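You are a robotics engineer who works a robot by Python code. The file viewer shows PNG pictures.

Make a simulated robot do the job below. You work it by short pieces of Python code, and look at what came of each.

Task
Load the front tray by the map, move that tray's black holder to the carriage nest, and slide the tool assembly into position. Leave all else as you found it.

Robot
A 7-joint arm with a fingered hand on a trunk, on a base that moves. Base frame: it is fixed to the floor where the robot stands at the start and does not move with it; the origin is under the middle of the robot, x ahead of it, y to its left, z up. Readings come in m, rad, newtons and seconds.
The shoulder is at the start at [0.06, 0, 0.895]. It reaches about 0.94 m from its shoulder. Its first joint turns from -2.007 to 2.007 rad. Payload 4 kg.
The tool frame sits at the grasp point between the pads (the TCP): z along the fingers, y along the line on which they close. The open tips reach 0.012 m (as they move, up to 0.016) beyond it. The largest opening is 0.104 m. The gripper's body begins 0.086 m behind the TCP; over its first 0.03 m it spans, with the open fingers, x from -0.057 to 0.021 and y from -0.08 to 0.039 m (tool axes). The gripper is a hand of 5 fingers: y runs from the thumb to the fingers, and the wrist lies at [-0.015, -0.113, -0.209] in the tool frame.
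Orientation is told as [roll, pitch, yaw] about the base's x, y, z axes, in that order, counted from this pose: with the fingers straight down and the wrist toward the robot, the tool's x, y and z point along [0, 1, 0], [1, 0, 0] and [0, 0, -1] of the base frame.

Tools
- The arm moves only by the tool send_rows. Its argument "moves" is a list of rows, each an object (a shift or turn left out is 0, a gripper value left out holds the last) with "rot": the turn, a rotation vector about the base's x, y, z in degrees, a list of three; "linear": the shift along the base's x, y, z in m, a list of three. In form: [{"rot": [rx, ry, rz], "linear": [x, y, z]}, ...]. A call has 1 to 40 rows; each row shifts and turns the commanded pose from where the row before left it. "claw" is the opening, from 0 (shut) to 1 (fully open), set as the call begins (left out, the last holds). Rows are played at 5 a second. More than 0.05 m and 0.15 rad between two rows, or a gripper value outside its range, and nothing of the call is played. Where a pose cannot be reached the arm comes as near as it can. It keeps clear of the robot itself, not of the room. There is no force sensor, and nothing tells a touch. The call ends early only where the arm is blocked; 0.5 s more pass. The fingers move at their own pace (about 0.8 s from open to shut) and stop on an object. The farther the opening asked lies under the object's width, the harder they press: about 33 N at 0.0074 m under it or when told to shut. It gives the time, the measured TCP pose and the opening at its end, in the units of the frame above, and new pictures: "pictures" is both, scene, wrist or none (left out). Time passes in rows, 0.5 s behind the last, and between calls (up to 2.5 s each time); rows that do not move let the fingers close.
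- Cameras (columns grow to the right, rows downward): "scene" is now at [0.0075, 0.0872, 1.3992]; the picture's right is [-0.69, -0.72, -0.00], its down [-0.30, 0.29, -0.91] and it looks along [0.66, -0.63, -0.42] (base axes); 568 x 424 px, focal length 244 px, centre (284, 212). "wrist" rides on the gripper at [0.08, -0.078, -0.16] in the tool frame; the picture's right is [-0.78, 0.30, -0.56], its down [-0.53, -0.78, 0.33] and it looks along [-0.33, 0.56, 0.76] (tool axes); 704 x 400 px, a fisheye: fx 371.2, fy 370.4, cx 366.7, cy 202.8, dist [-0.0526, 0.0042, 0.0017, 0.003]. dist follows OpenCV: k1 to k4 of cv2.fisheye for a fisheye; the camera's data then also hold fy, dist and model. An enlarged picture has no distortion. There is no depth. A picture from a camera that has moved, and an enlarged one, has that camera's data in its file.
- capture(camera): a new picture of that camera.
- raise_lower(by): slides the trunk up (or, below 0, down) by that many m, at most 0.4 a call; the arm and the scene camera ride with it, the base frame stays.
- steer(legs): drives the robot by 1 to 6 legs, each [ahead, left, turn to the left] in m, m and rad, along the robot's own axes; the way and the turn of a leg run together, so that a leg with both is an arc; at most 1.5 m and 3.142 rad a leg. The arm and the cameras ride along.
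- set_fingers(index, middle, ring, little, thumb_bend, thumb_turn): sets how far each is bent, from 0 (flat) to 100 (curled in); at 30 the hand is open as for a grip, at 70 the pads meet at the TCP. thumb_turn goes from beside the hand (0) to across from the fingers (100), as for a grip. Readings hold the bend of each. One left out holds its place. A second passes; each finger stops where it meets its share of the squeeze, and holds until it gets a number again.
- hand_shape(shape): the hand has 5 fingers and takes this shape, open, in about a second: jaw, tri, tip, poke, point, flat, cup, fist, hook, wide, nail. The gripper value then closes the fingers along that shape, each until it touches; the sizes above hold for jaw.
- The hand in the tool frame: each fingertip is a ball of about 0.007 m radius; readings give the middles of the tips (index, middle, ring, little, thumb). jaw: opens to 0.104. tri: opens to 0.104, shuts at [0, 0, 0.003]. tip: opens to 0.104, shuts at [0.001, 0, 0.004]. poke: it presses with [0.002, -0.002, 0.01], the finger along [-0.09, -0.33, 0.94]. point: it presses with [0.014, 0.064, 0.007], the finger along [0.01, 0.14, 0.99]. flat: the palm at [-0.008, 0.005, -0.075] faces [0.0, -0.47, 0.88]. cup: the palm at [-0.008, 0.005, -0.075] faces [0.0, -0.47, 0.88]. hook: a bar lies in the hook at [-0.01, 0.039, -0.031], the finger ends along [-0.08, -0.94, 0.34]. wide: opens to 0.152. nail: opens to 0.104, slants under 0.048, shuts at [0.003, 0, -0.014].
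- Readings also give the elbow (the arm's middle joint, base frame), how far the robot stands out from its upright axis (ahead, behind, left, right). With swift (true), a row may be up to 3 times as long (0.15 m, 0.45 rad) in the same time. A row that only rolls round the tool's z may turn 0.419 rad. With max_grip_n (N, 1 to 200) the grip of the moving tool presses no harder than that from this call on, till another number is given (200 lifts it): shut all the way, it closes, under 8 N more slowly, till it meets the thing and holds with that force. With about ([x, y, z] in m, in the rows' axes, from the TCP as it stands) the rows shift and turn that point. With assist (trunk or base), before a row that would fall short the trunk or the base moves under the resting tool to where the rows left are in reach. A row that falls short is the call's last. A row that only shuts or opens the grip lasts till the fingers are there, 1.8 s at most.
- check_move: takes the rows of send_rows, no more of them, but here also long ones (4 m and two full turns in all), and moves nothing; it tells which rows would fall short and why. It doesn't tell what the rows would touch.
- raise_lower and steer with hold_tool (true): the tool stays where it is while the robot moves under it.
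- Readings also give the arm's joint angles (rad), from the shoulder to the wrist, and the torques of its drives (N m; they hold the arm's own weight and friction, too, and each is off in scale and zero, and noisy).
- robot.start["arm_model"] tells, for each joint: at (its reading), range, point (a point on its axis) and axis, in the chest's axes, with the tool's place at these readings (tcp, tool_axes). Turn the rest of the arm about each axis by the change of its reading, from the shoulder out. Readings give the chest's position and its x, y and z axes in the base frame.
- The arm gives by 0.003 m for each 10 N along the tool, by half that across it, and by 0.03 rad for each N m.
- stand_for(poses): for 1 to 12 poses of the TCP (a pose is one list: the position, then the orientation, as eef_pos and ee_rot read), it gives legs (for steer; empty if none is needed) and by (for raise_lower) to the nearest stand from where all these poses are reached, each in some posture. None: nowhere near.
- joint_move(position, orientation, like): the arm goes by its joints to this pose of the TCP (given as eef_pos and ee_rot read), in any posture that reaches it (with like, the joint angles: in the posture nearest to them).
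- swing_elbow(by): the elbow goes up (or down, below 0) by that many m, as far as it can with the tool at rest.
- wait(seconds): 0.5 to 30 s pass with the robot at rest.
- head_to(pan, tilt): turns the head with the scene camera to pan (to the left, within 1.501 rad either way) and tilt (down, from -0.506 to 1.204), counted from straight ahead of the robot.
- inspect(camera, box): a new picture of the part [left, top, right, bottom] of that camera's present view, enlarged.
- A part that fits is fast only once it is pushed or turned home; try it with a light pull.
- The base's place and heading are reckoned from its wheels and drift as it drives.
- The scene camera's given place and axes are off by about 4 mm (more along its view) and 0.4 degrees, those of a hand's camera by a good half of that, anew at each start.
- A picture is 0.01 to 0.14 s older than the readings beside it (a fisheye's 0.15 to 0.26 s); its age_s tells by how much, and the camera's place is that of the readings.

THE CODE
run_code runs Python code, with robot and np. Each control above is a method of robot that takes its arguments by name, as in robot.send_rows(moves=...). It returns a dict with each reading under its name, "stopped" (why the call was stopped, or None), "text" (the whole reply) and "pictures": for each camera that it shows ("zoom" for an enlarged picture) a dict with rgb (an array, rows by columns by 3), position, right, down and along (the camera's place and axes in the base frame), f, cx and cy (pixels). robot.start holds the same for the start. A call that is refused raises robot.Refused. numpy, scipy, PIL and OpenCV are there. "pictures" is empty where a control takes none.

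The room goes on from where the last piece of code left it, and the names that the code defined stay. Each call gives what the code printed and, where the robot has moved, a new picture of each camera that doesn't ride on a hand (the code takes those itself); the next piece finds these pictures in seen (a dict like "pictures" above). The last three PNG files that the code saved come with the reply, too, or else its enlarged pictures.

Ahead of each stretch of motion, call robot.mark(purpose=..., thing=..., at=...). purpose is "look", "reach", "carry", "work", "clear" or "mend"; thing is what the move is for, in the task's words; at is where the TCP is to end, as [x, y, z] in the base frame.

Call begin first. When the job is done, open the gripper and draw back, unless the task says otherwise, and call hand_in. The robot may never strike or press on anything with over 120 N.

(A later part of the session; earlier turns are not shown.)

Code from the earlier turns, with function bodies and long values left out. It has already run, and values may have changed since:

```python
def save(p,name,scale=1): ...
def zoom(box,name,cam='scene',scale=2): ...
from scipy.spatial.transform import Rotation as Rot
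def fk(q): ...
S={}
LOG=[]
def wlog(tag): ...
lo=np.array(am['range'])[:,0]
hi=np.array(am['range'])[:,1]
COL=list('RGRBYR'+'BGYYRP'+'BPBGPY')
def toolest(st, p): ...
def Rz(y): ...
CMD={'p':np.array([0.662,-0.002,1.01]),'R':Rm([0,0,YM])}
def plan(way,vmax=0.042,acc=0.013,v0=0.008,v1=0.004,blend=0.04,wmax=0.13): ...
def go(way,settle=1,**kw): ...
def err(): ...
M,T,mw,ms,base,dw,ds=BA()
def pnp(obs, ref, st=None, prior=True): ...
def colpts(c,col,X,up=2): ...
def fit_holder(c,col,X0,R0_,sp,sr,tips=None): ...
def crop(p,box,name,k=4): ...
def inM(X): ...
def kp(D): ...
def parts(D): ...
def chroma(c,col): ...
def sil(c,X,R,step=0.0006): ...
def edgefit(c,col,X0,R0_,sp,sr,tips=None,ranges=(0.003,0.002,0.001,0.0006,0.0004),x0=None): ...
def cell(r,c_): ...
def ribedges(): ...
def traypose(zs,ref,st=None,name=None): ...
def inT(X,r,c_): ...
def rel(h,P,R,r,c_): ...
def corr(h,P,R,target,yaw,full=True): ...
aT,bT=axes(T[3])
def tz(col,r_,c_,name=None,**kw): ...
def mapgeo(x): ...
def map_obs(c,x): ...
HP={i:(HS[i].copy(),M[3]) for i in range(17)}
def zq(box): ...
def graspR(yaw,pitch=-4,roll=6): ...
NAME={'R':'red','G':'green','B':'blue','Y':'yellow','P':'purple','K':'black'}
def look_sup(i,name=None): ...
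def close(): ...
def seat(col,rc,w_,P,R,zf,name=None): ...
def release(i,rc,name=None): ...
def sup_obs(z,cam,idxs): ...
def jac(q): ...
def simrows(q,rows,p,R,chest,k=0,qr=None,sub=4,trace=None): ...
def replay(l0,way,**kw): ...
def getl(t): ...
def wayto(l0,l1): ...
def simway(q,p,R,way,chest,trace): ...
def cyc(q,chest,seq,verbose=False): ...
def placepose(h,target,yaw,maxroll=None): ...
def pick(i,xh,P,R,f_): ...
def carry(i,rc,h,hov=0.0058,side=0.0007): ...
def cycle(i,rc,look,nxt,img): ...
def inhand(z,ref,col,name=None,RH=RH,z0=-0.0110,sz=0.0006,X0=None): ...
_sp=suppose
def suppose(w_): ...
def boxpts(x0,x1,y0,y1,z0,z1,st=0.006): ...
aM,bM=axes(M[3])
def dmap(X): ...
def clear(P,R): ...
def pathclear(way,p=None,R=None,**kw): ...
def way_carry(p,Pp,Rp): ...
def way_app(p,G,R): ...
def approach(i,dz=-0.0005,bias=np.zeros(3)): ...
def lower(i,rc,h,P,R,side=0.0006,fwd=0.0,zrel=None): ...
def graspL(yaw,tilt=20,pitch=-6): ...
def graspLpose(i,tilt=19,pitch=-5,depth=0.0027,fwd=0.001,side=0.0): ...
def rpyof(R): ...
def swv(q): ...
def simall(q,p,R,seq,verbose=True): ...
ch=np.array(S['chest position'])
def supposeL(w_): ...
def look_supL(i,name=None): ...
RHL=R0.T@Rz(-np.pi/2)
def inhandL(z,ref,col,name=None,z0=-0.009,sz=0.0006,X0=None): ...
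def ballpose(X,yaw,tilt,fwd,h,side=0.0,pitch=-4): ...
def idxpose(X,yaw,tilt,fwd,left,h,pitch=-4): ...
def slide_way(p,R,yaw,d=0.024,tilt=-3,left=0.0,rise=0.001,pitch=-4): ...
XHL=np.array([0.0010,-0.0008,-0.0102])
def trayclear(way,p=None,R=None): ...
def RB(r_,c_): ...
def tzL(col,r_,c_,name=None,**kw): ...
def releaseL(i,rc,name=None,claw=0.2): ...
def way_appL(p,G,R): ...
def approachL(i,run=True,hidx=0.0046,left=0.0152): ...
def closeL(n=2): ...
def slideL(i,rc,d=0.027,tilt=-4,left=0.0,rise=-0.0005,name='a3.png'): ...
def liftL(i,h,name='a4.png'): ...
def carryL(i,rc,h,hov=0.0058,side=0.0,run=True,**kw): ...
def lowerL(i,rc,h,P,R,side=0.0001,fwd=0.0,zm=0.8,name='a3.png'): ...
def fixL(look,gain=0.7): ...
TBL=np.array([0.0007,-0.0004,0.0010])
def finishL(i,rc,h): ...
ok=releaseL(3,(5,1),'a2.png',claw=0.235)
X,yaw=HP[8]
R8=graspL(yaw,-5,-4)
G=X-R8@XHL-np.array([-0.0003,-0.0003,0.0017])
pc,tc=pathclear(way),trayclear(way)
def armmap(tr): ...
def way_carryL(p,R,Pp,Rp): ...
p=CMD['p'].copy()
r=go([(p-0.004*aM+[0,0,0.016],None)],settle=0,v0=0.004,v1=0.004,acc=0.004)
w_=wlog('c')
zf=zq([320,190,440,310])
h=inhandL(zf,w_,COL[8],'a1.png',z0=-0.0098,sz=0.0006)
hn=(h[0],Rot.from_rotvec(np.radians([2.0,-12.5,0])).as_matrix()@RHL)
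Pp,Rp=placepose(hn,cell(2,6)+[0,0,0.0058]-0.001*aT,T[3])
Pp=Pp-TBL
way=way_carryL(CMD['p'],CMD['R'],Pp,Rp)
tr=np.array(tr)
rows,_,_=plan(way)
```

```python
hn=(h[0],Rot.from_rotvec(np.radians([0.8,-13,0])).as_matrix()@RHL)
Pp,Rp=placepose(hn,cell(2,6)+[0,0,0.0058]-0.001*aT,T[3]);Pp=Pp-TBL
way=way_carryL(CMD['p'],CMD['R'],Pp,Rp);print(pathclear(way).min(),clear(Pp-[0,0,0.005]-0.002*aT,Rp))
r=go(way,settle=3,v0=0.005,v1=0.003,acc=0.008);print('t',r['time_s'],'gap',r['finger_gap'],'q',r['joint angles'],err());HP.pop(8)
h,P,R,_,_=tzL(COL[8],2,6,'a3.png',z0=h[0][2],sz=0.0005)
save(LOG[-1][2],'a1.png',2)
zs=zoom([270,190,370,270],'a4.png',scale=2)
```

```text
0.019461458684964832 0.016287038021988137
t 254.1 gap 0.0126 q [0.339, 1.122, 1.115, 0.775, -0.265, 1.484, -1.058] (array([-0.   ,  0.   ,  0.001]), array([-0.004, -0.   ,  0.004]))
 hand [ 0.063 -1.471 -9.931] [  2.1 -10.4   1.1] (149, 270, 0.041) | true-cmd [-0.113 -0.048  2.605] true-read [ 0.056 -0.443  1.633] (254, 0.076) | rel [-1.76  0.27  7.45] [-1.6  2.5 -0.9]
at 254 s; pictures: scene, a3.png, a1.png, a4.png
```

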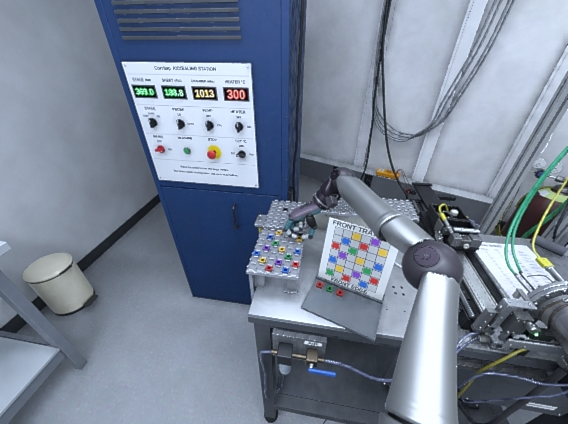

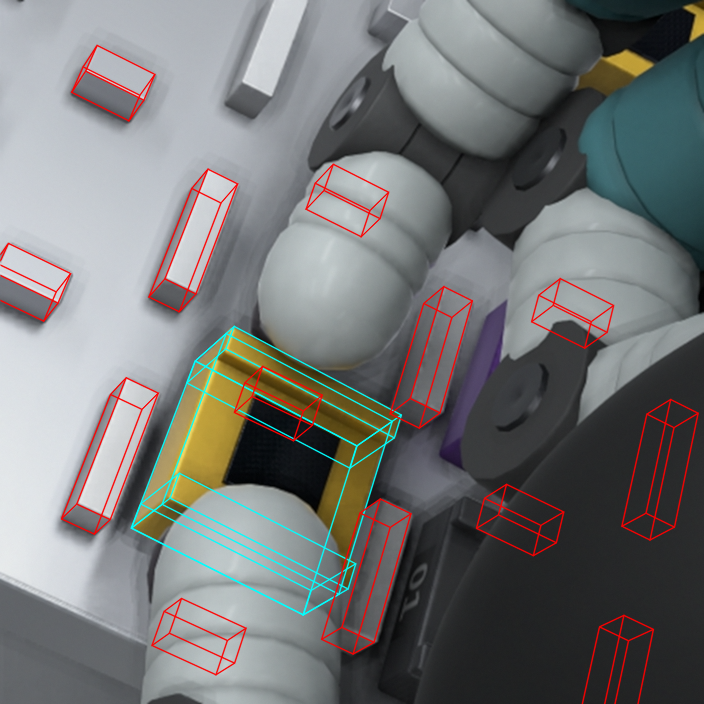

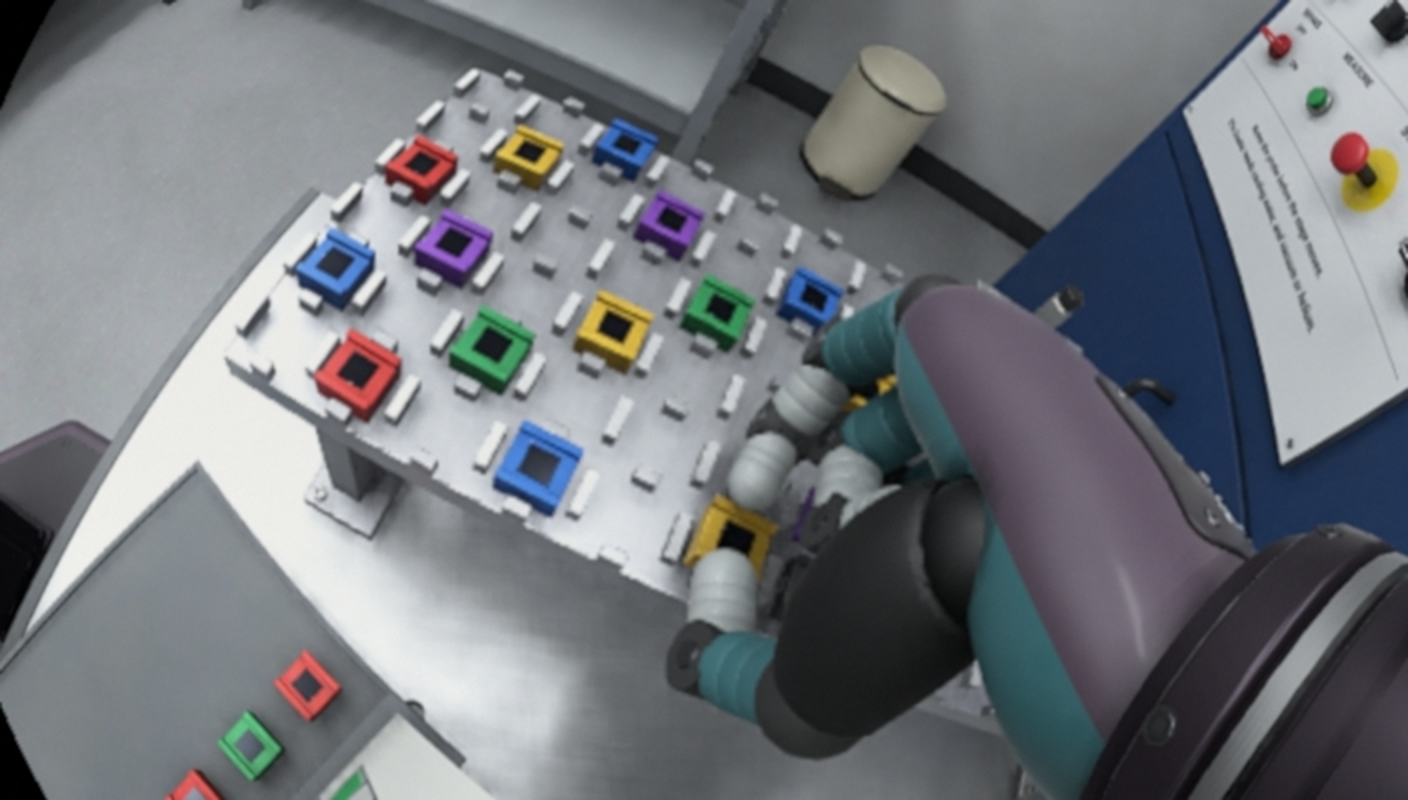

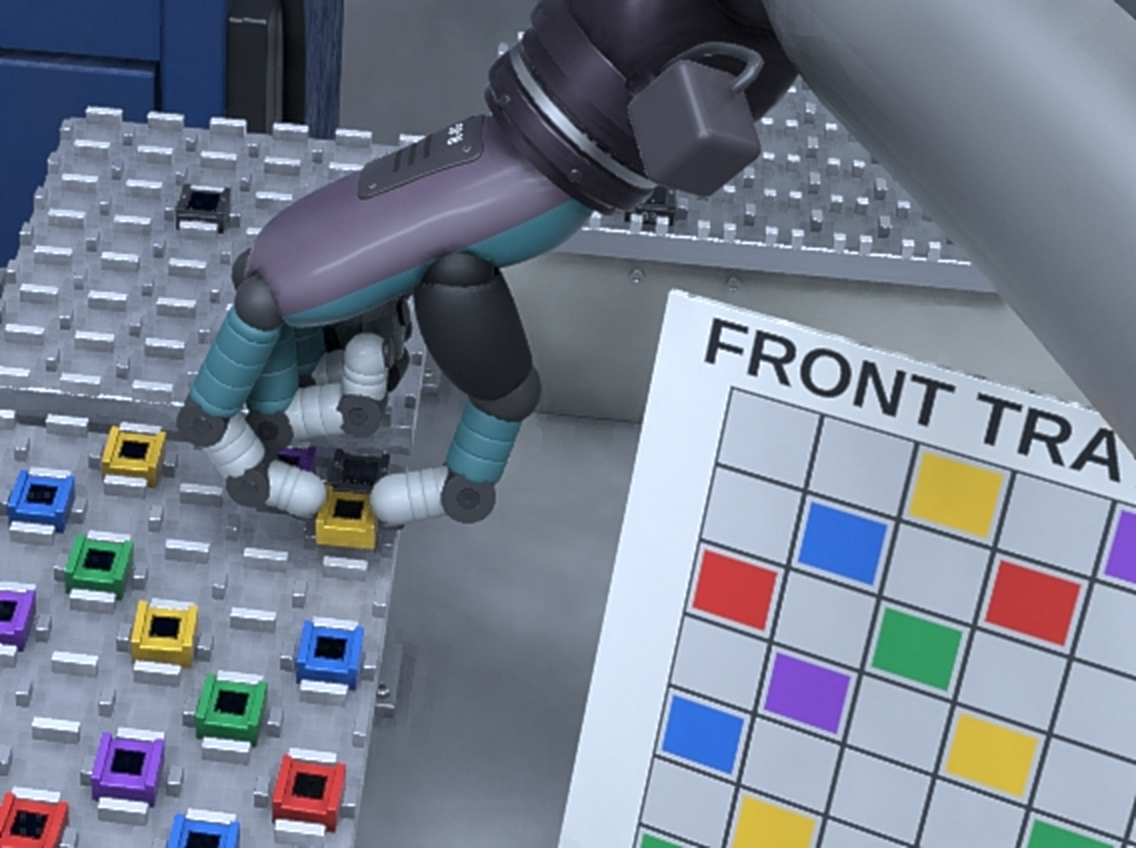

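```python
(a_,b_,z_),E=rel(h,P,R,2,6)
p=CMD['p'].copy();d1=(-0.0002*bT)+np.array([0,0,-0.0056]);d2=d1-0.0011*aT+[0,0,-0.0012]
r=go([(p+d1,None,0.0008),(p+d2,None)],settle=3,v0=0.003,v1=0.001,acc=0.001)
h,P,R,_,_=tzL(COL[8],2,6,'a3.png',z0=h[0][2],sz=0.0004);print(r['finger_gap'],err())
```

```text
hand [-0.008 -1.377 -9.788] [  2.3 -12.3   1.1] (140, 270, 0.049) | true-cmd [0.132 0.918 1.663] true-read [0.785 0.056 0.091] (241, 0.077) | rel [-2.55  1.15 -0.45] [-1.8  0.6 -0.8]
0.0126 (array([-0.001,  0.001,  0.002]), array([-0.004, -0.   ,  0.004]))
at 256 s; pictures: scene, a3.png
```

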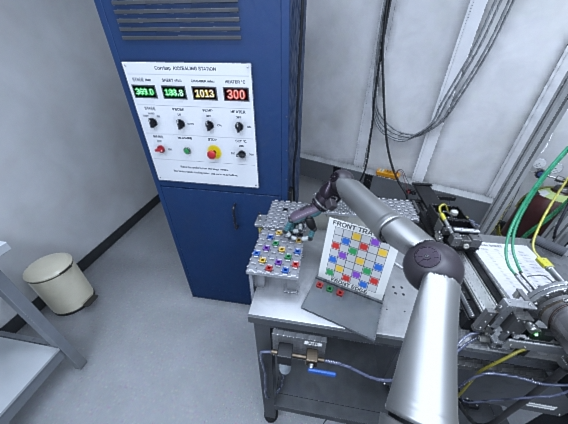

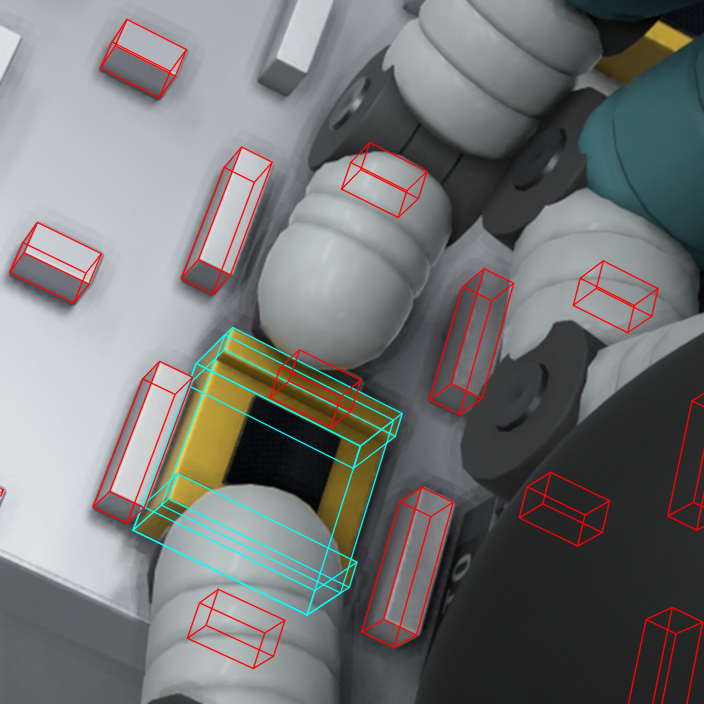

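```python
def way_appL(p,G,R):
    way=[([p[0],p[1]+0.001,1.032],None,0.015)] if p[2]<1.02 else []
    if p[0]>0.88: way+=[([0.88,0.25,1.037],None,0.05),([0.76,0.235,1.04],graspL(-0.25,5,-4),0.05)]
    else: way+=[([0.755,0.21,1.04],graspL(-0.3,12,-4),0.05)]
    return way+[(G-0.045*aM+[0,0,0.12],R,0.05),(G-0.008*aM+[0,0,0.024],R,0.012),(G,R)]
ok=releaseL(8,(2,6),'a2.png');assert ok
BL=np.array([-0.0007,-0.0002,0.0020])
approachL(2,run=False)
X,yaw=HP[2];G,R=idxpose(X,yaw,22,0.002,0.0152,0.0043);way=way_appL(CMD['p'],G-BL,R);print(pathclear(way).round(3)[::3]);tr=[];simway(np.array(S['joint angles']),CMD['p'],CMD['R'],way,ch,tr);print(armmap(tr))
for i in (1,0):
    X,yaw=HP[i];G,R=idxpose(X,yaw,22,0.002,0.0152,0.0043);p0=cell(7,1)+[0,0,-0.003];R0_=graspL(T[3],-11,-3);way=way_appL(p0,G,R)
    print(i,pathclear(way,p0,R0_).round(3)[::4],trayclear(way,p0,R0_).round(3)[::2])
```

```text
released t 257.0 0.0199 true-cmd [0.077 1.093 1.794] (242, 0.057)
 seat (2, 6) [-1.9  1.4 -0. ] tilt [ 0.3  0.3 -0.2] (170, 270, 0.044)
 map 0.0041 0.0172 tray [-0.01   0.013  0.026  0.03   0.03   0.027  0.038  0.051  0.056  0.059  0.061] elbow min [ 0.336 -0.184  1.193] lim 0.46 q6 0.25
[0.017 0.02  0.025 0.039 0.044 0.056 0.075 0.09  0.092 0.085 0.076 0.058 0.037 0.021 0.011 0.005]
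0.02446700227773995
1 [0.086 0.098 0.106 0.102 0.1   0.088 0.063 0.034 0.015 0.006] [-0.006  0.009  0.022  0.027  0.029  0.028  0.026  0.03   0.021  0.025  0.027  0.029  0.029]
0 [0.086 0.097 0.106 0.104 0.1   0.088 0.06  0.032 0.014 0.006] [-0.006  0.008  0.021  0.027  0.028  0.028  0.025  0.022  0.002 -0.006 -0.004 -0.003 -0.002]
at 257 s; pictures: scene, a2.png
```

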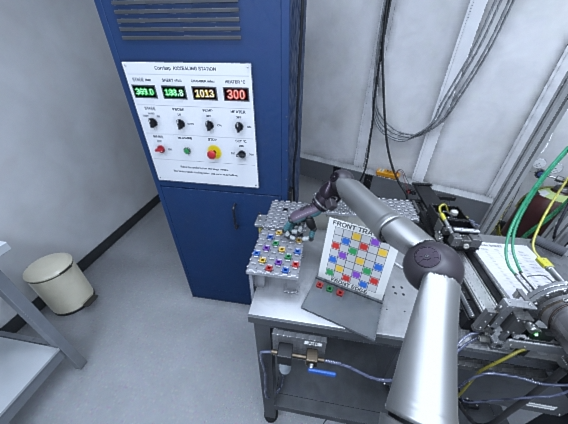

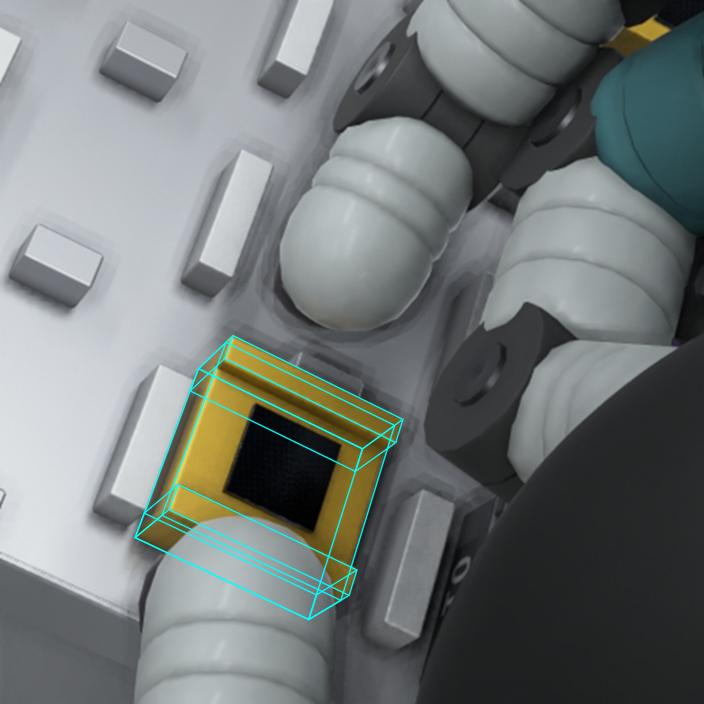

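```python
def approachL(i,run=True,hidx=0.0043,left=0.0152,fwd=0.0025):
    X,yaw=HP[i];G,R=idxpose(X,yaw,22,fwd,left,hidx);G=G-BL
    way=way_appL(CMD['p'],G,R);tr=[];simway(np.array(S['joint angles']),CMD['p'],CMD['R'],way,ch,tr);tr=np.array(tr);E=np.array([fk(x)[2][3]+ch for x in tr])
    pc,tc=pathclear(way),trayclear(way)
    print(' map',pc.min().round(4),pc[:-12].min().round(4),'tray',tc.round(3)[::3],'elbow min',E.min(0),'lim',np.minimum(tr-lo,hi-tr).min().round(2),'q6',np.abs(tr[:,5]).min().round(2))
    if not run: return
    assert pc.min()>0.004 and tc[8:].min()>0.01
    robot.mark(purpose='reach',thing=NAME[COL[i]]+' holder',at=G.tolist())
    r=go(way,settle=3,claw=0.2,v1=0.002);print('t',r['time_s'],'gap',r['finger_gap'],r['fingertips'][0],r['fingertips'][4],'q',r['joint angles'],err())
approachL(2)
look=look_supL(2,'a3.png')
save(LOG[-1][2],'a1.png',2)
```

```text
map 0.0045 0.0172 tray [-0.01   0.013  0.026  0.029  0.03   0.027  0.037  0.051  0.056  0.059  0.06 ] elbow min [ 0.336 -0.184  1.193] lim 0.46 q6 0.24
t 261.0 gap 0.0199 [0.0014, 0.0182, -0.0132] [0.0034, -0.0176, -0.0154] q [1.222, 0.794, 1.248, 2.072, -0.365, 0.251, -1.225] (array([-0.001,  0.001,  0.002]), array([-0.002,  0.002,  0.003]))
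 true-cmd [ 0.084 -1.242  1.623] ([2], 0.16) | holder moved [ 0.204 -0.168] 0.2 (196, 272, 0.052) | in tool [ 2.607  2.72  -9.467]
  tips rel holder (fwd,left,up) [array([-0.3, 15.2,  5. ]), array([ -3. , -20.6,   3.8])] map clear 4.3
at 261 s; pictures: scene, a3.png, a1.png
```

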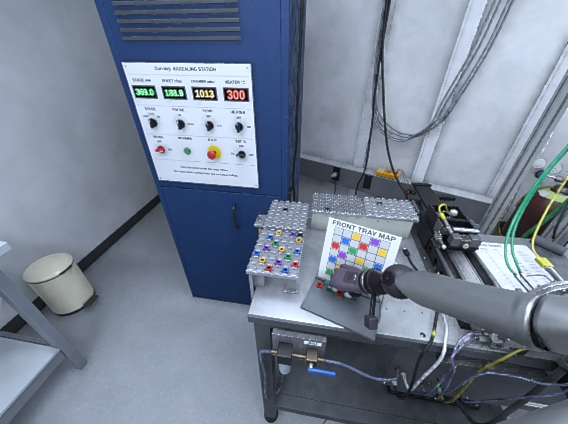

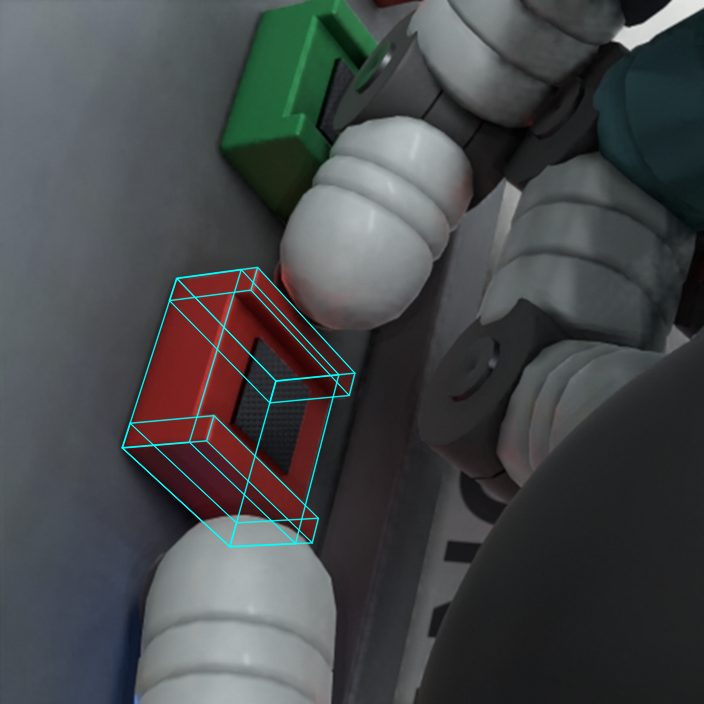

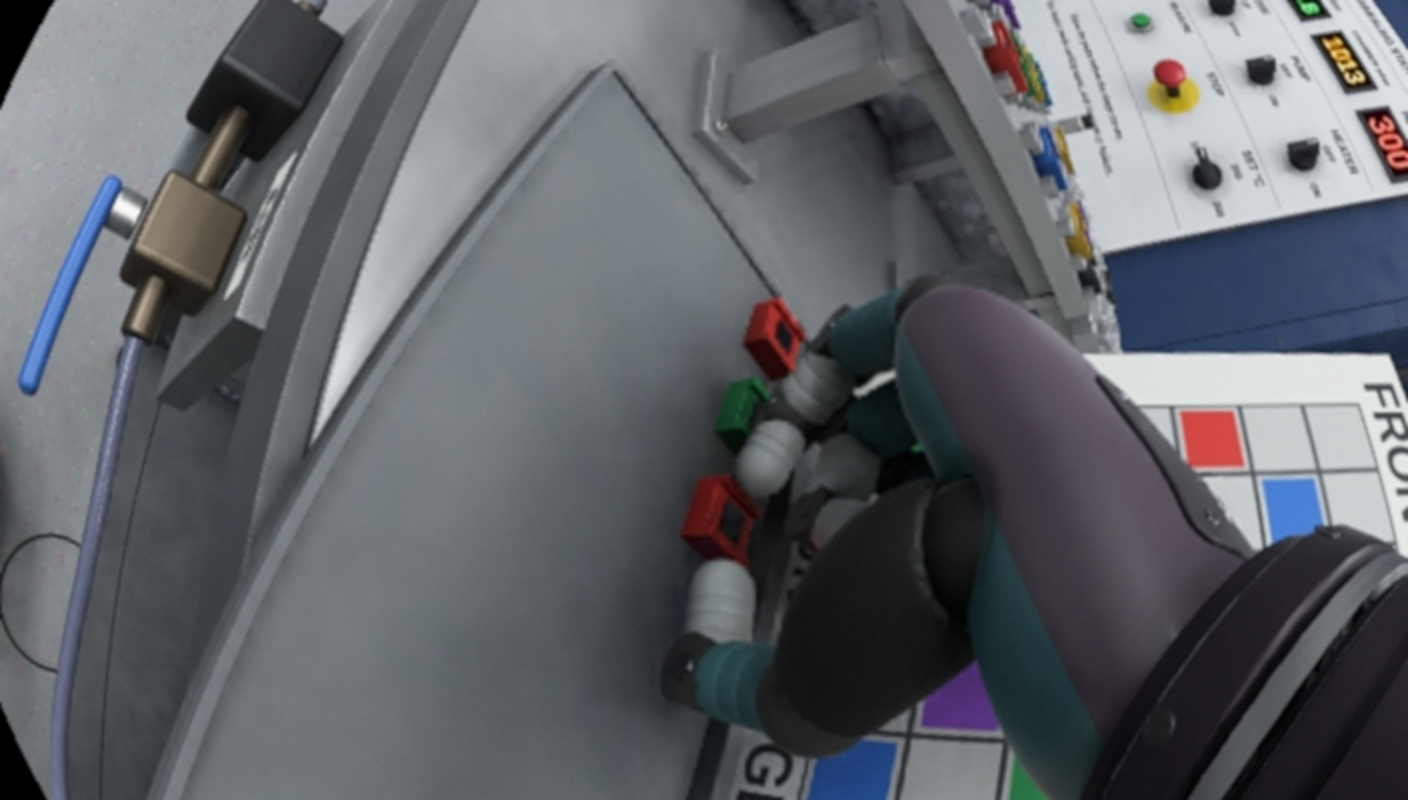

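```python
def supposeL(w_):
    try: return _sp(w_,([300,60,480,300],[420,80,704,300]))
    except Exception as e: return (*toolest(S,w_),'readings')
closeL(2)
assert 0.011<S['finger_gap']<0.018
h=slideL(2,(2,4),left=-0.002,name='a2.png')
assert S['finger_gap']>0.012 and abs(h[0][0]-0.0015)<0.003
h,P,R,ok=finishL(2,(2,4),h);print(ok)
```

```text
closed t 262.2 0.0137 [0.0031, 0.0131, -0.014] [0.0031, -0.0165, -0.0151] [73.0, 95.0, 97.0, 98.0, 50.0, 100.0]
0.0133 [0.0031, 0.0131, -0.014] [0.0019, -0.0159, -0.0147] (array([-0.   , -0.001,  0.002]), array([-0.002, -0.004, -0.   ]))
 slid [  2.752  -1.472 -10.168] [  1.212  -1.134 -10.524] [ 3.2 -1.3 -1. ] (154, 270, 0.06) true-cmd [-0.097 -1.12   2.217] ([], 0.0) clear 0.0066
 lifted t 265.4 0.0115 [0.0031, 0.0133, -0.0133] [0.0038, -0.0149, -0.0147] [ 2.264 -1.609 -9.987] [  4.1 -18.8   3.3] (141, 269, 0.03)
 map 0.0158 tray [ 0.056  0.053  0.051  0.049  0.029  0.031  0.029  0.026  0.016 -0.004] elbow min [ 0.357 -0.198  1.189] lim 0.55 q6 0.71
t 269.9 gap 0.0106 q [0.243, 1.131, 1.077, 0.735, -0.23, 1.421, -1.044]
 hand [ 1.427 -2.144 -9.57 ] [  0.7 -16.2  -2.4] (143, 270, 0.03) | true-cmd [1.203 1.099 0.614] true-read [ 0.414  0.013 -0.081] (292, 0.079) | rel [1.42 1.19 4.83] [ 2.  -4.7  2.2]
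 hand [ 1.232 -2.015 -9.534] [ -4.3 -10.4   2.1] (151, 270, 0.035) | true-cmd [1.832 0.427 2.896] true-read [ 0.721  1.197 -0.079] (285, 0.091) | rel [0.64 0.97 2.57] [ 6.6  1.1 -2.8]
False
at 271 s; pictures: scene, a2.png, a1.png, a3.png
```

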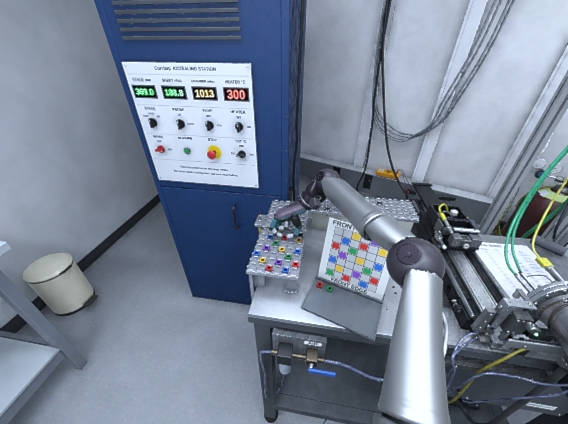

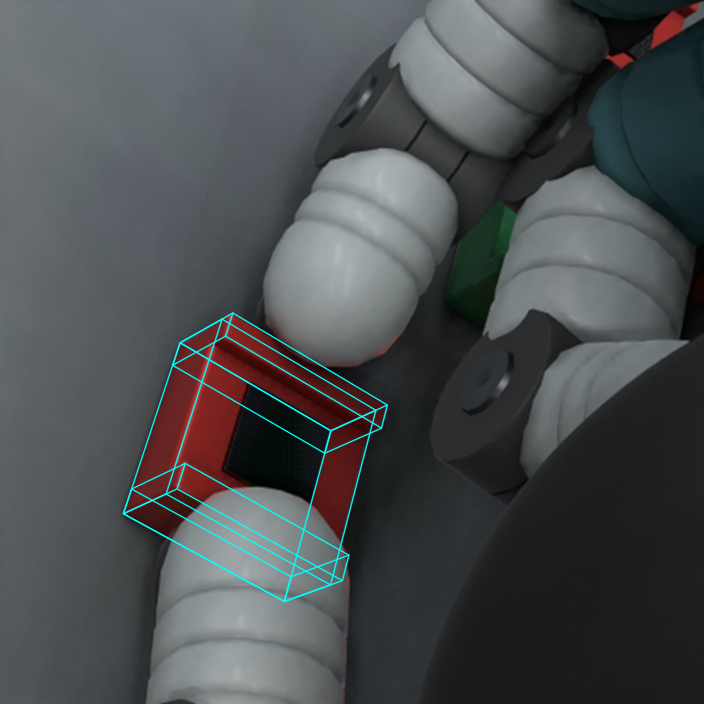

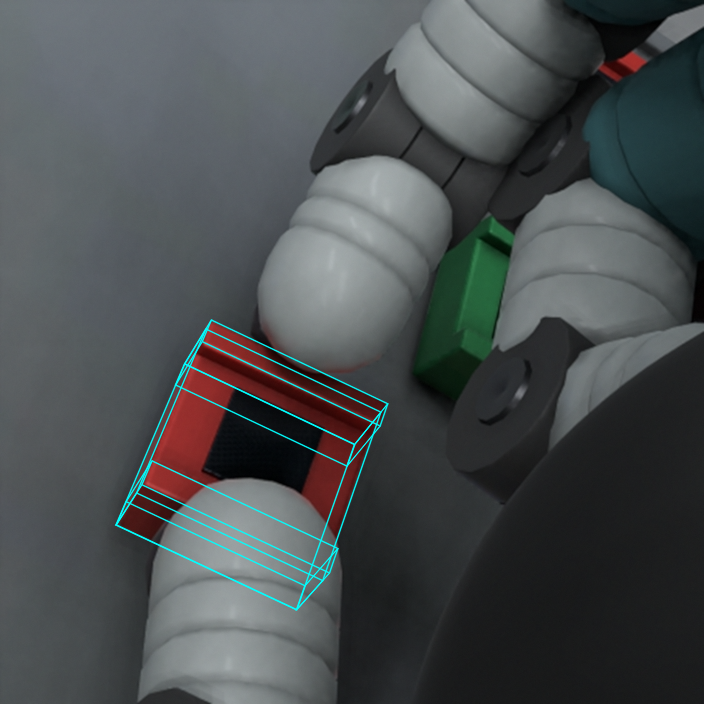

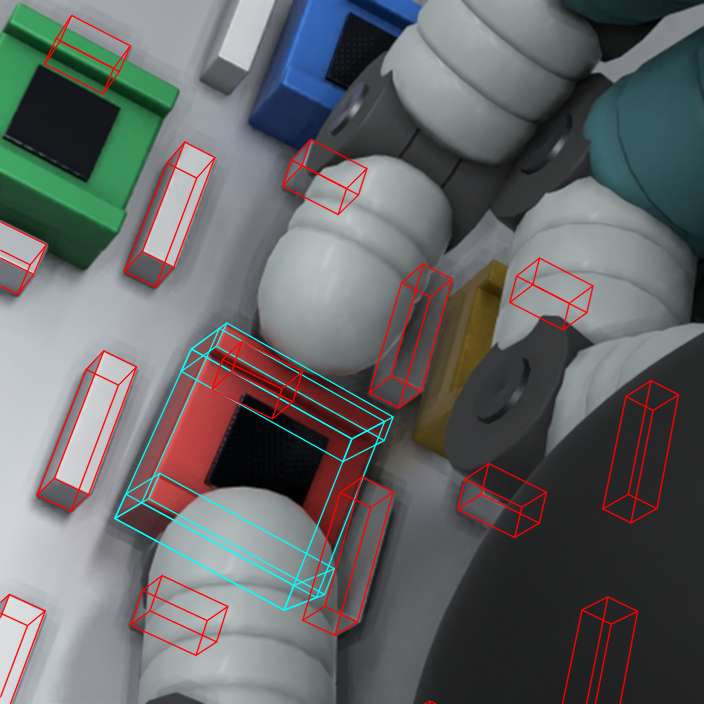

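```python
print(S['finger_gap'],S['fingertips'][0],S['fingertips'][4],err())
zs=zoom([270,218,304,248],'a4.png',scale=2)
zw=zoom([330,235,400,305],'a5.png',cam='wrist',scale=1)
w_=LOG[-1][2];zf=zq([320,190,440,310])
for z0 in (-0.0075,-0.0085,-0.0095):
    hh=inhandL(zf,w_,COL[2],z0=z0,sz=0.001);print(z0,hh[0]*1000,np.degrees(hh[2]).round(1),hh[3],*rel(hh,P,R,2,4))
```

```text
0.012 [0.0033, 0.0122, -0.0141] [0.0028, -0.0165, -0.0137] (array([ 0.001, -0.001,  0.003]), array([ 0.002, -0.003, -0.   ]))
-0.0075 [ 0.92  -1.722 -8.94 ] [ -4.5 -10.1   2. ] (151, 270, 0.034) [0.81 1.31 1.95] [ 6.8  1.3 -2.6]
-0.0085 [ 1.059 -1.852 -9.205] [ -4.4 -10.2   2.1] (151, 270, 0.031) [0.73 1.16 2.23] [ 6.7  1.2 -2.7]
-0.0095 [ 1.168 -1.954 -9.413] [ -4.3 -10.3   2.1] (151, 270, 0.032) [0.67 1.04 2.45] [ 6.7  1.1 -2.8]
at 271 s; pictures: a4.png, a5.png
```

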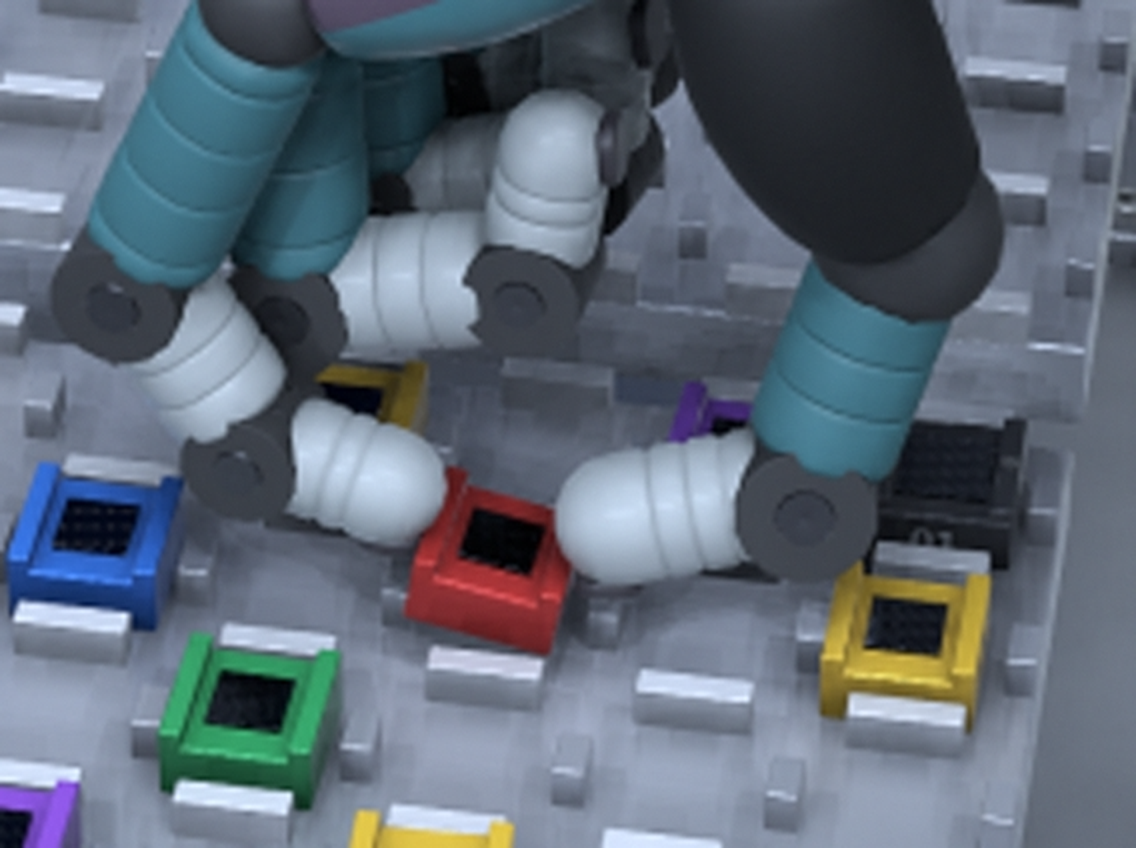

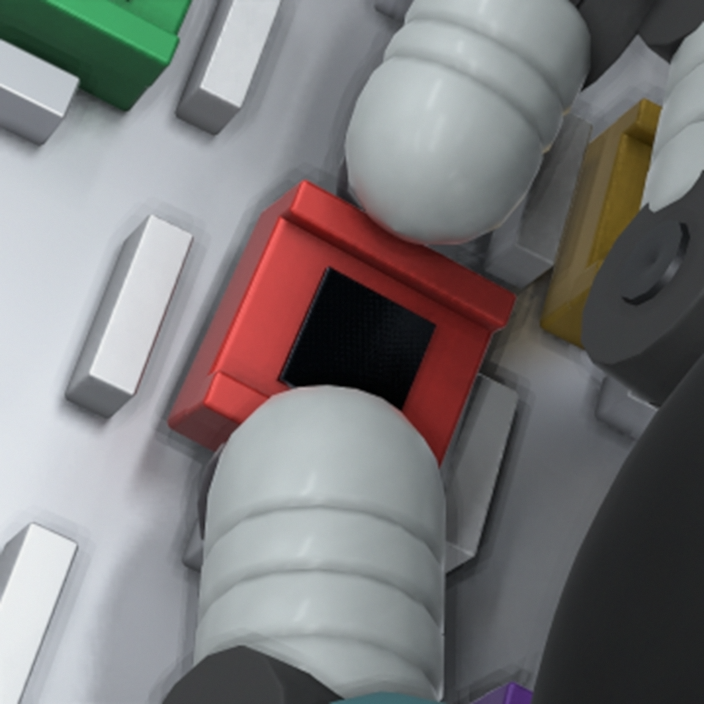

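```python
robot.mark(purpose='mend',thing='red holder',at=(CMD['p']-0.002*bT).tolist())
p=CMD['p'].copy()
r=go([(p+[0,0,0.0025]-0.0012*bT-0.0004*aT,None,0.001),(p-0.0017*bT-0.0007*aT+[0,0,-0.0002],None)],settle=3,v0=0.002,v1=0.001,acc=0.001)
h,P,R,_,_=tzL(COL[2],2,4,'a3.png',z0=-0.009,sz=0.0006);print(r['finger_gap'],err())
zs=zoom([270,218,304,248],'a4.png',scale=1)
```

```text
hand [ 1.27  -0.999 -8.869] [  2.6 -16.9  -0.1] (140, 270, 0.041) | true-cmd [0.915 0.502 0.819] true-read [-0.295  2.169 -0.257] (276, 0.085) | rel [-0.64 -0.23 -0.31] [-0.1 -5.4  0.1]
0.0108 (array([ 0.001, -0.002,  0.001]), array([ 0.001, -0.001,  0.004]))
at 273 s; pictures: scene, a3.png, a4.png
```

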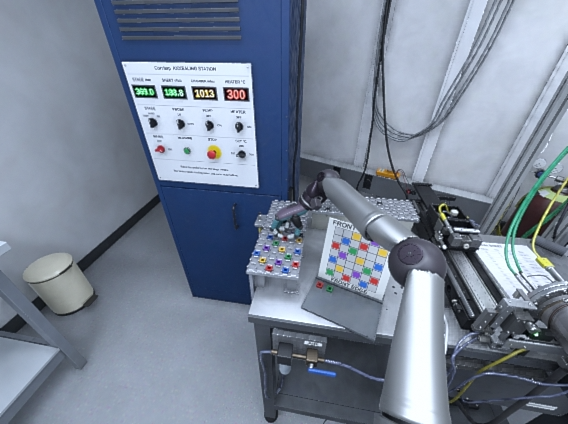

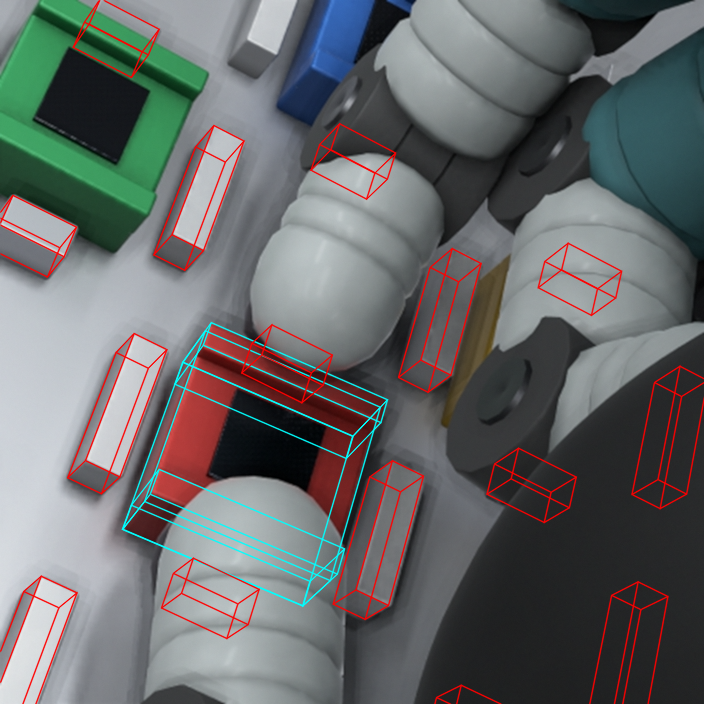

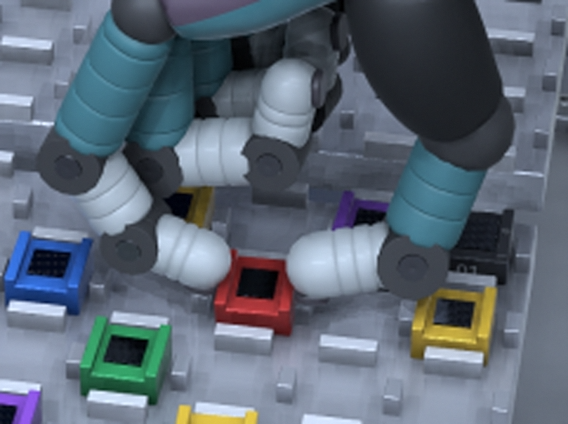

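```python
ok=releaseL(2,(2,4),'a2.png');assert ok
BL=np.array([-0.0004,-0.0005,0.0021])
approachL(1)
look=look_supL(1,'a3.png')
save(LOG[-1][2],'a1.png',2)
```

```text
released t 274.7 0.0211 true-cmd [ 1.223 -0.897  0.972] (274, 0.087)
 seat (2, 4) [-0.2 -1.4 -0. ] tilt [-1.3  0.7 -0.3] (194, 270, 0.04)
 map 0.0049 0.0392 tray [-0.008  0.016  0.028  0.031  0.027  0.033  0.019  0.025  0.028  0.029] elbow min [ 0.357 -0.158  1.194] lim 0.55 q6 0.19
t 278.3 gap 0.0211 [0.0016, 0.0185, -0.013] [0.0034, -0.0194, -0.0149] q [1.087, 0.754, 1.182, 2.046, -0.342, 0.202, -1.169] (array([-0.001, -0.002,  0.002]), array([0.004, 0.004, 0.002]))
 true-cmd [-0.696 -2.178  1.619] ([], 0.0) | holder moved [-2.23  -0.726] 0.1 (206, 272, 0.034) | in tool [  3.751   2.25  -10.051]
  tips rel holder (fwd,left,up) [array([ 0.9, 16. ,  4.7]), array([ -1.4, -21.9,   3.1])] map clear 4.7
at 278 s; pictures: scene, a2.png, a3.png, a1.png
```

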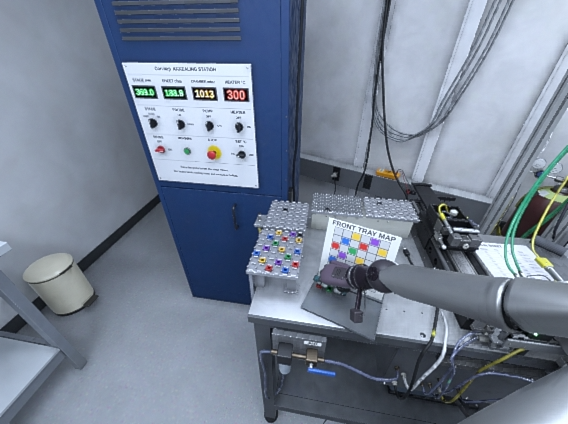

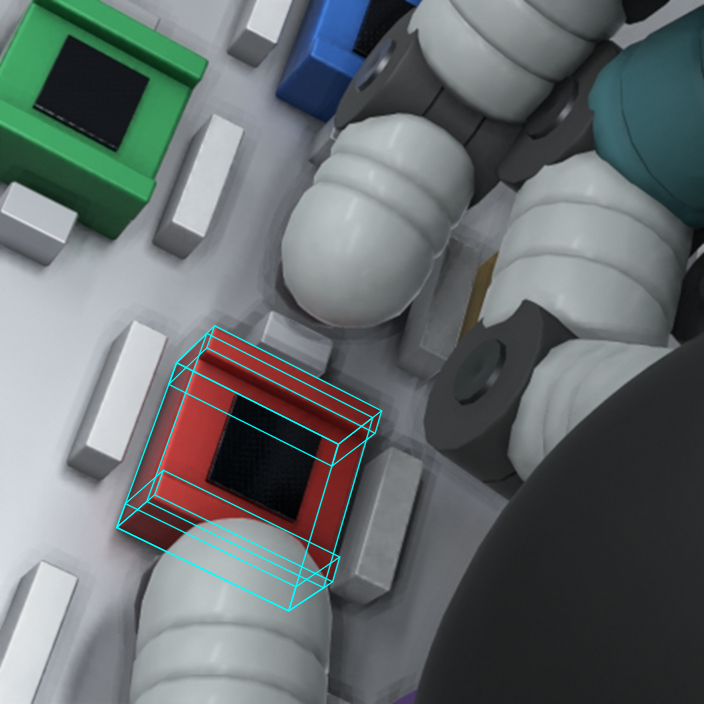

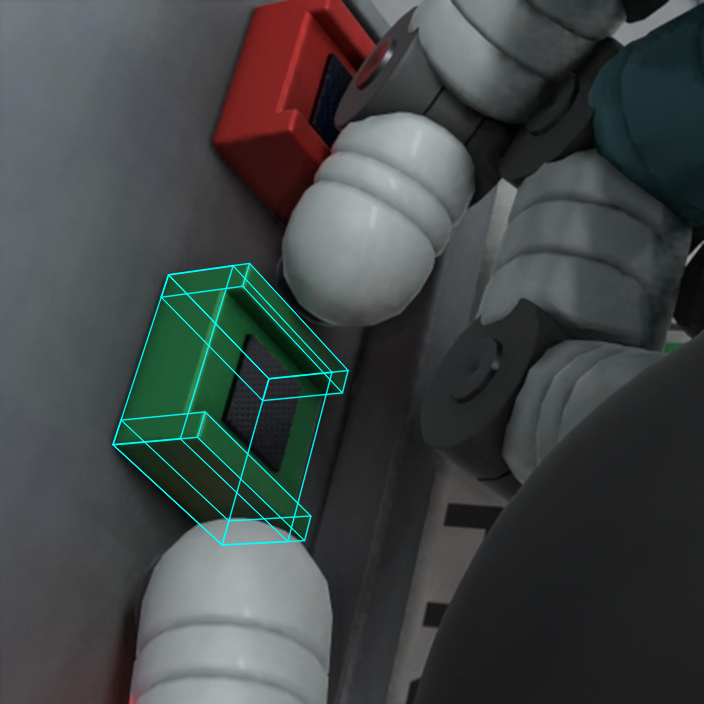

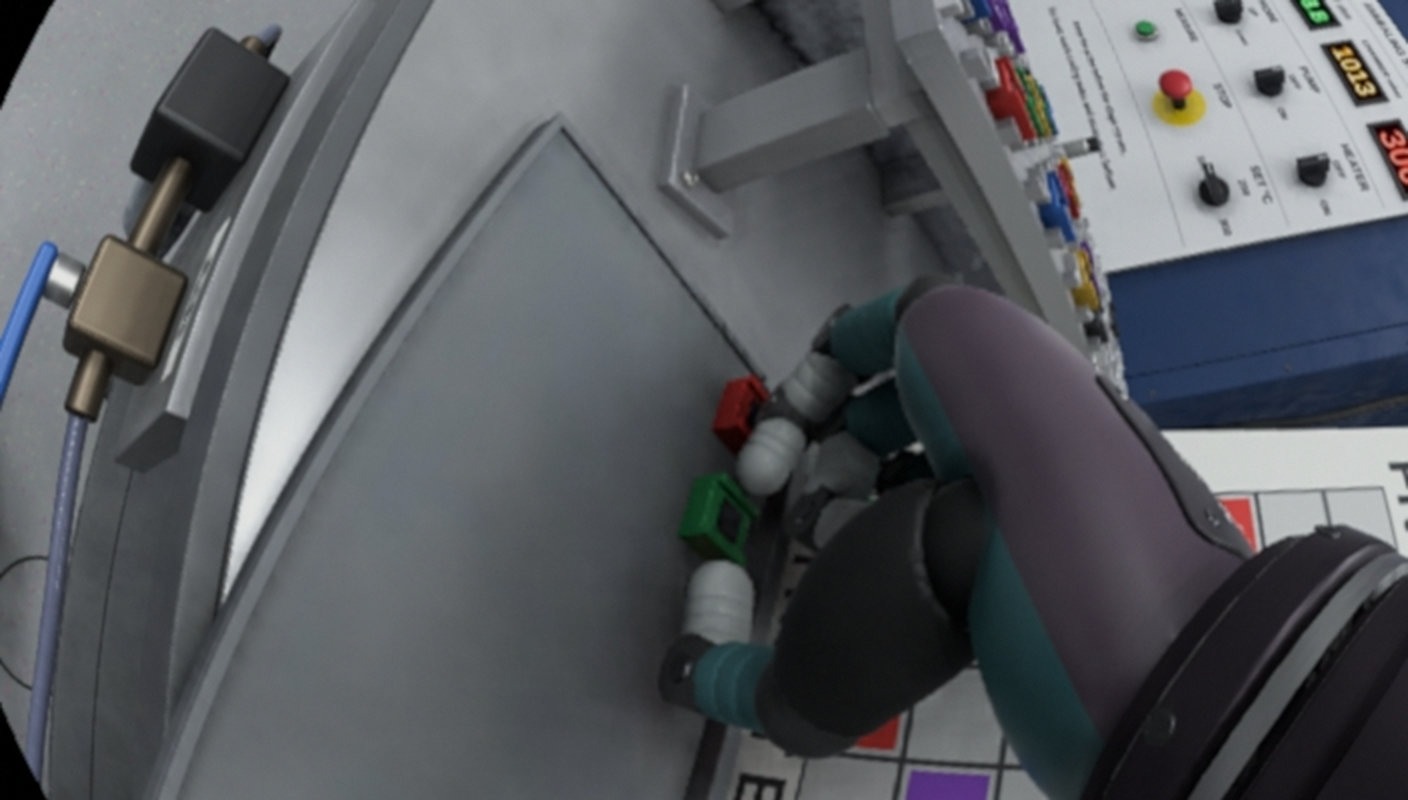

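```python
w1pic=LOG[-1];P1pic=look[:2];zT=zq([320,0,580,260])
P2,R2=slide_way(CMD['p'],CMD['R'],HP[1][1],d=0.027,tilt=-4,left=-0.008,rise=-0.001);print(trayclear([(P2,R2)]).round(3))
def lowerL(i,rc,h,P,R,side=0.0,fwd=0.0,zm=0.8,name='a3.png'):
    Pe=0.6*P+0.4*(CMD['p']+TBL)
    (a_,b_,z_),E=rel(h,Pe,R,*rc)
    dP=(fwd-a_/1000)*aT+(side-b_/1000)*bT;dz=np.array([0,0,(zm-z_)/1000-0.0002])
    r=go([(CMD['p']+dP+0.15*dz,None,0.001),(CMD['p']+dP+dz,None)],settle=3,v0=0.002,v1=0.002,acc=0.001)
    h,P,R,_,_=tzL(COL[i],*rc,name,z0=h[0][2],sz=0.0004)
    (a_,b_,z_),E=rel(h,P,R,*rc)
    return h,P,R,(abs(a_)<2.6 and abs(b_)<1.5 and z_<2.0 and abs(E[0])<5 and abs(E[1])<10)
def carryL(i,rc,h,hov=0.0068,side=0.0,run=True,**kw):
    Pp,Rp=placepose(h,cell(*rc)+[0,0,hov]+side*bT,T[3]);Pp=Pp-TBL
    way=way_carryL(CMD['p'],CMD['R'],Pp,Rp);tr=[];simway(np.array(S['joint angles']),CMD['p'],CMD['R'],way,ch,tr);tr=np.array(tr);E=np.array([fk(x)[2][3]+ch for x in tr])
    pc,tc=pathclear(way),trayclear(way)
    print(' map',pc.min().round(4),'tray',tc.round(3)[::3],'elbow min',E.min(0),'lim',np.minimum(tr-lo,hi-tr).min().round(2),'q6',np.abs(tr[:,5]).min().round(2))
    if not run: return
    assert pc.min()>0.006 and tc[:-12].min()>0.012
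    robot.mark(purpose='carry',thing=NAME[COL[i]]+' holder',at=(Pp-[0,0,0.006]).tolist())
    r=go(way,settle=3,v0=0.005,v1=0.003,acc=0.008,**kw);print('t',r['time_s'],'gap',r['finger_gap'],'q',r['joint angles'])
    HP.pop(i,None);assert r['finger_gap']>0.008
def finishL(i,rc,h):
    h=liftL(i,h,'a1.png');assert S['finger_gap']>0.0105 and h[3][0]>110 and abs(h[0][0]-0.0015)<0.003
    hn=(h[0]*[1,1,0]+[0,0,-0.0092],Rot.from_rotvec(np.radians([2.4,-12.5,0])).as_matrix()@RHL)
    carryL(i,rc,hn)
    h,P,R,_,_=tzL(COL[i],*rc,z0=-0.0091,sz=0.0007)
    return lowerL(i,rc,h,P,R)
closeL(2)
assert 0.011<S['finger_gap']<0.018
h=slideL(1,(7,1),left=-0.008,rise=-0.001,name='a2.png')
assert S['finger_gap']>0.012 and abs(h[0][0]-0.0015)<0.003
h,P,R,ok=finishL(1,(7,1),h);print(ok)
```

```text
[0.029 0.029 0.03  0.03  0.031 0.031 0.032 0.032 0.032 0.032 0.032 0.032 0.032 0.032 0.032 0.032]
 closed t 279.5 0.0131 [0.0033, 0.0124, -0.0136] [0.0031, -0.0163, -0.0147] [73.0, 95.0, 97.0, 98.0, 50.0, 100.0]
0.0134 [0.0019, 0.0133, -0.0144] [0.0024, -0.015, -0.0153] (array([ 0.001, -0.002,  0.003]), array([-0.001,  0.004,  0.004]))
 slid [ 2.688 -1.488 -9.67 ] [ 2.268 -0.921 -9.912] [ 3.5 -2.5  0.1] (153, 270, 0.048) true-cmd [ 0.58  -1.983  3.294] ([], 0.0) clear 0.0054
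 lifted t 283.5 0.0119 [0.0039, 0.0129, -0.014] [0.0024, -0.015, -0.0153] [ 0.452 -2.06  -9.811] [-22.5  16.3 -10.1] (99, 244, 0.076)
Traceback (most recent call last):
  File "code118", line 31, in <module>
    h,P,R,ok=finishL(1,(7,1),h);print(ok)
             ~~~~~~~^^^^^^^^^^^
  File "code118", line 22, in finishL
    h=liftL(i,h,'a1.png');assert S['finger_gap']>0.0105 and h[3][0]>110 and abs(h[0][0]-0.0015)<0.003
                                 ^^^^^^^^^^^^^^^^^^^^^^^^^^^^^^^^^^^^^^^^^^^^^^^^^^^^^^^^^^^^^^^^^^^^
AssertionError
at 284 s; pictures: scene, a2.png, a1.png
```

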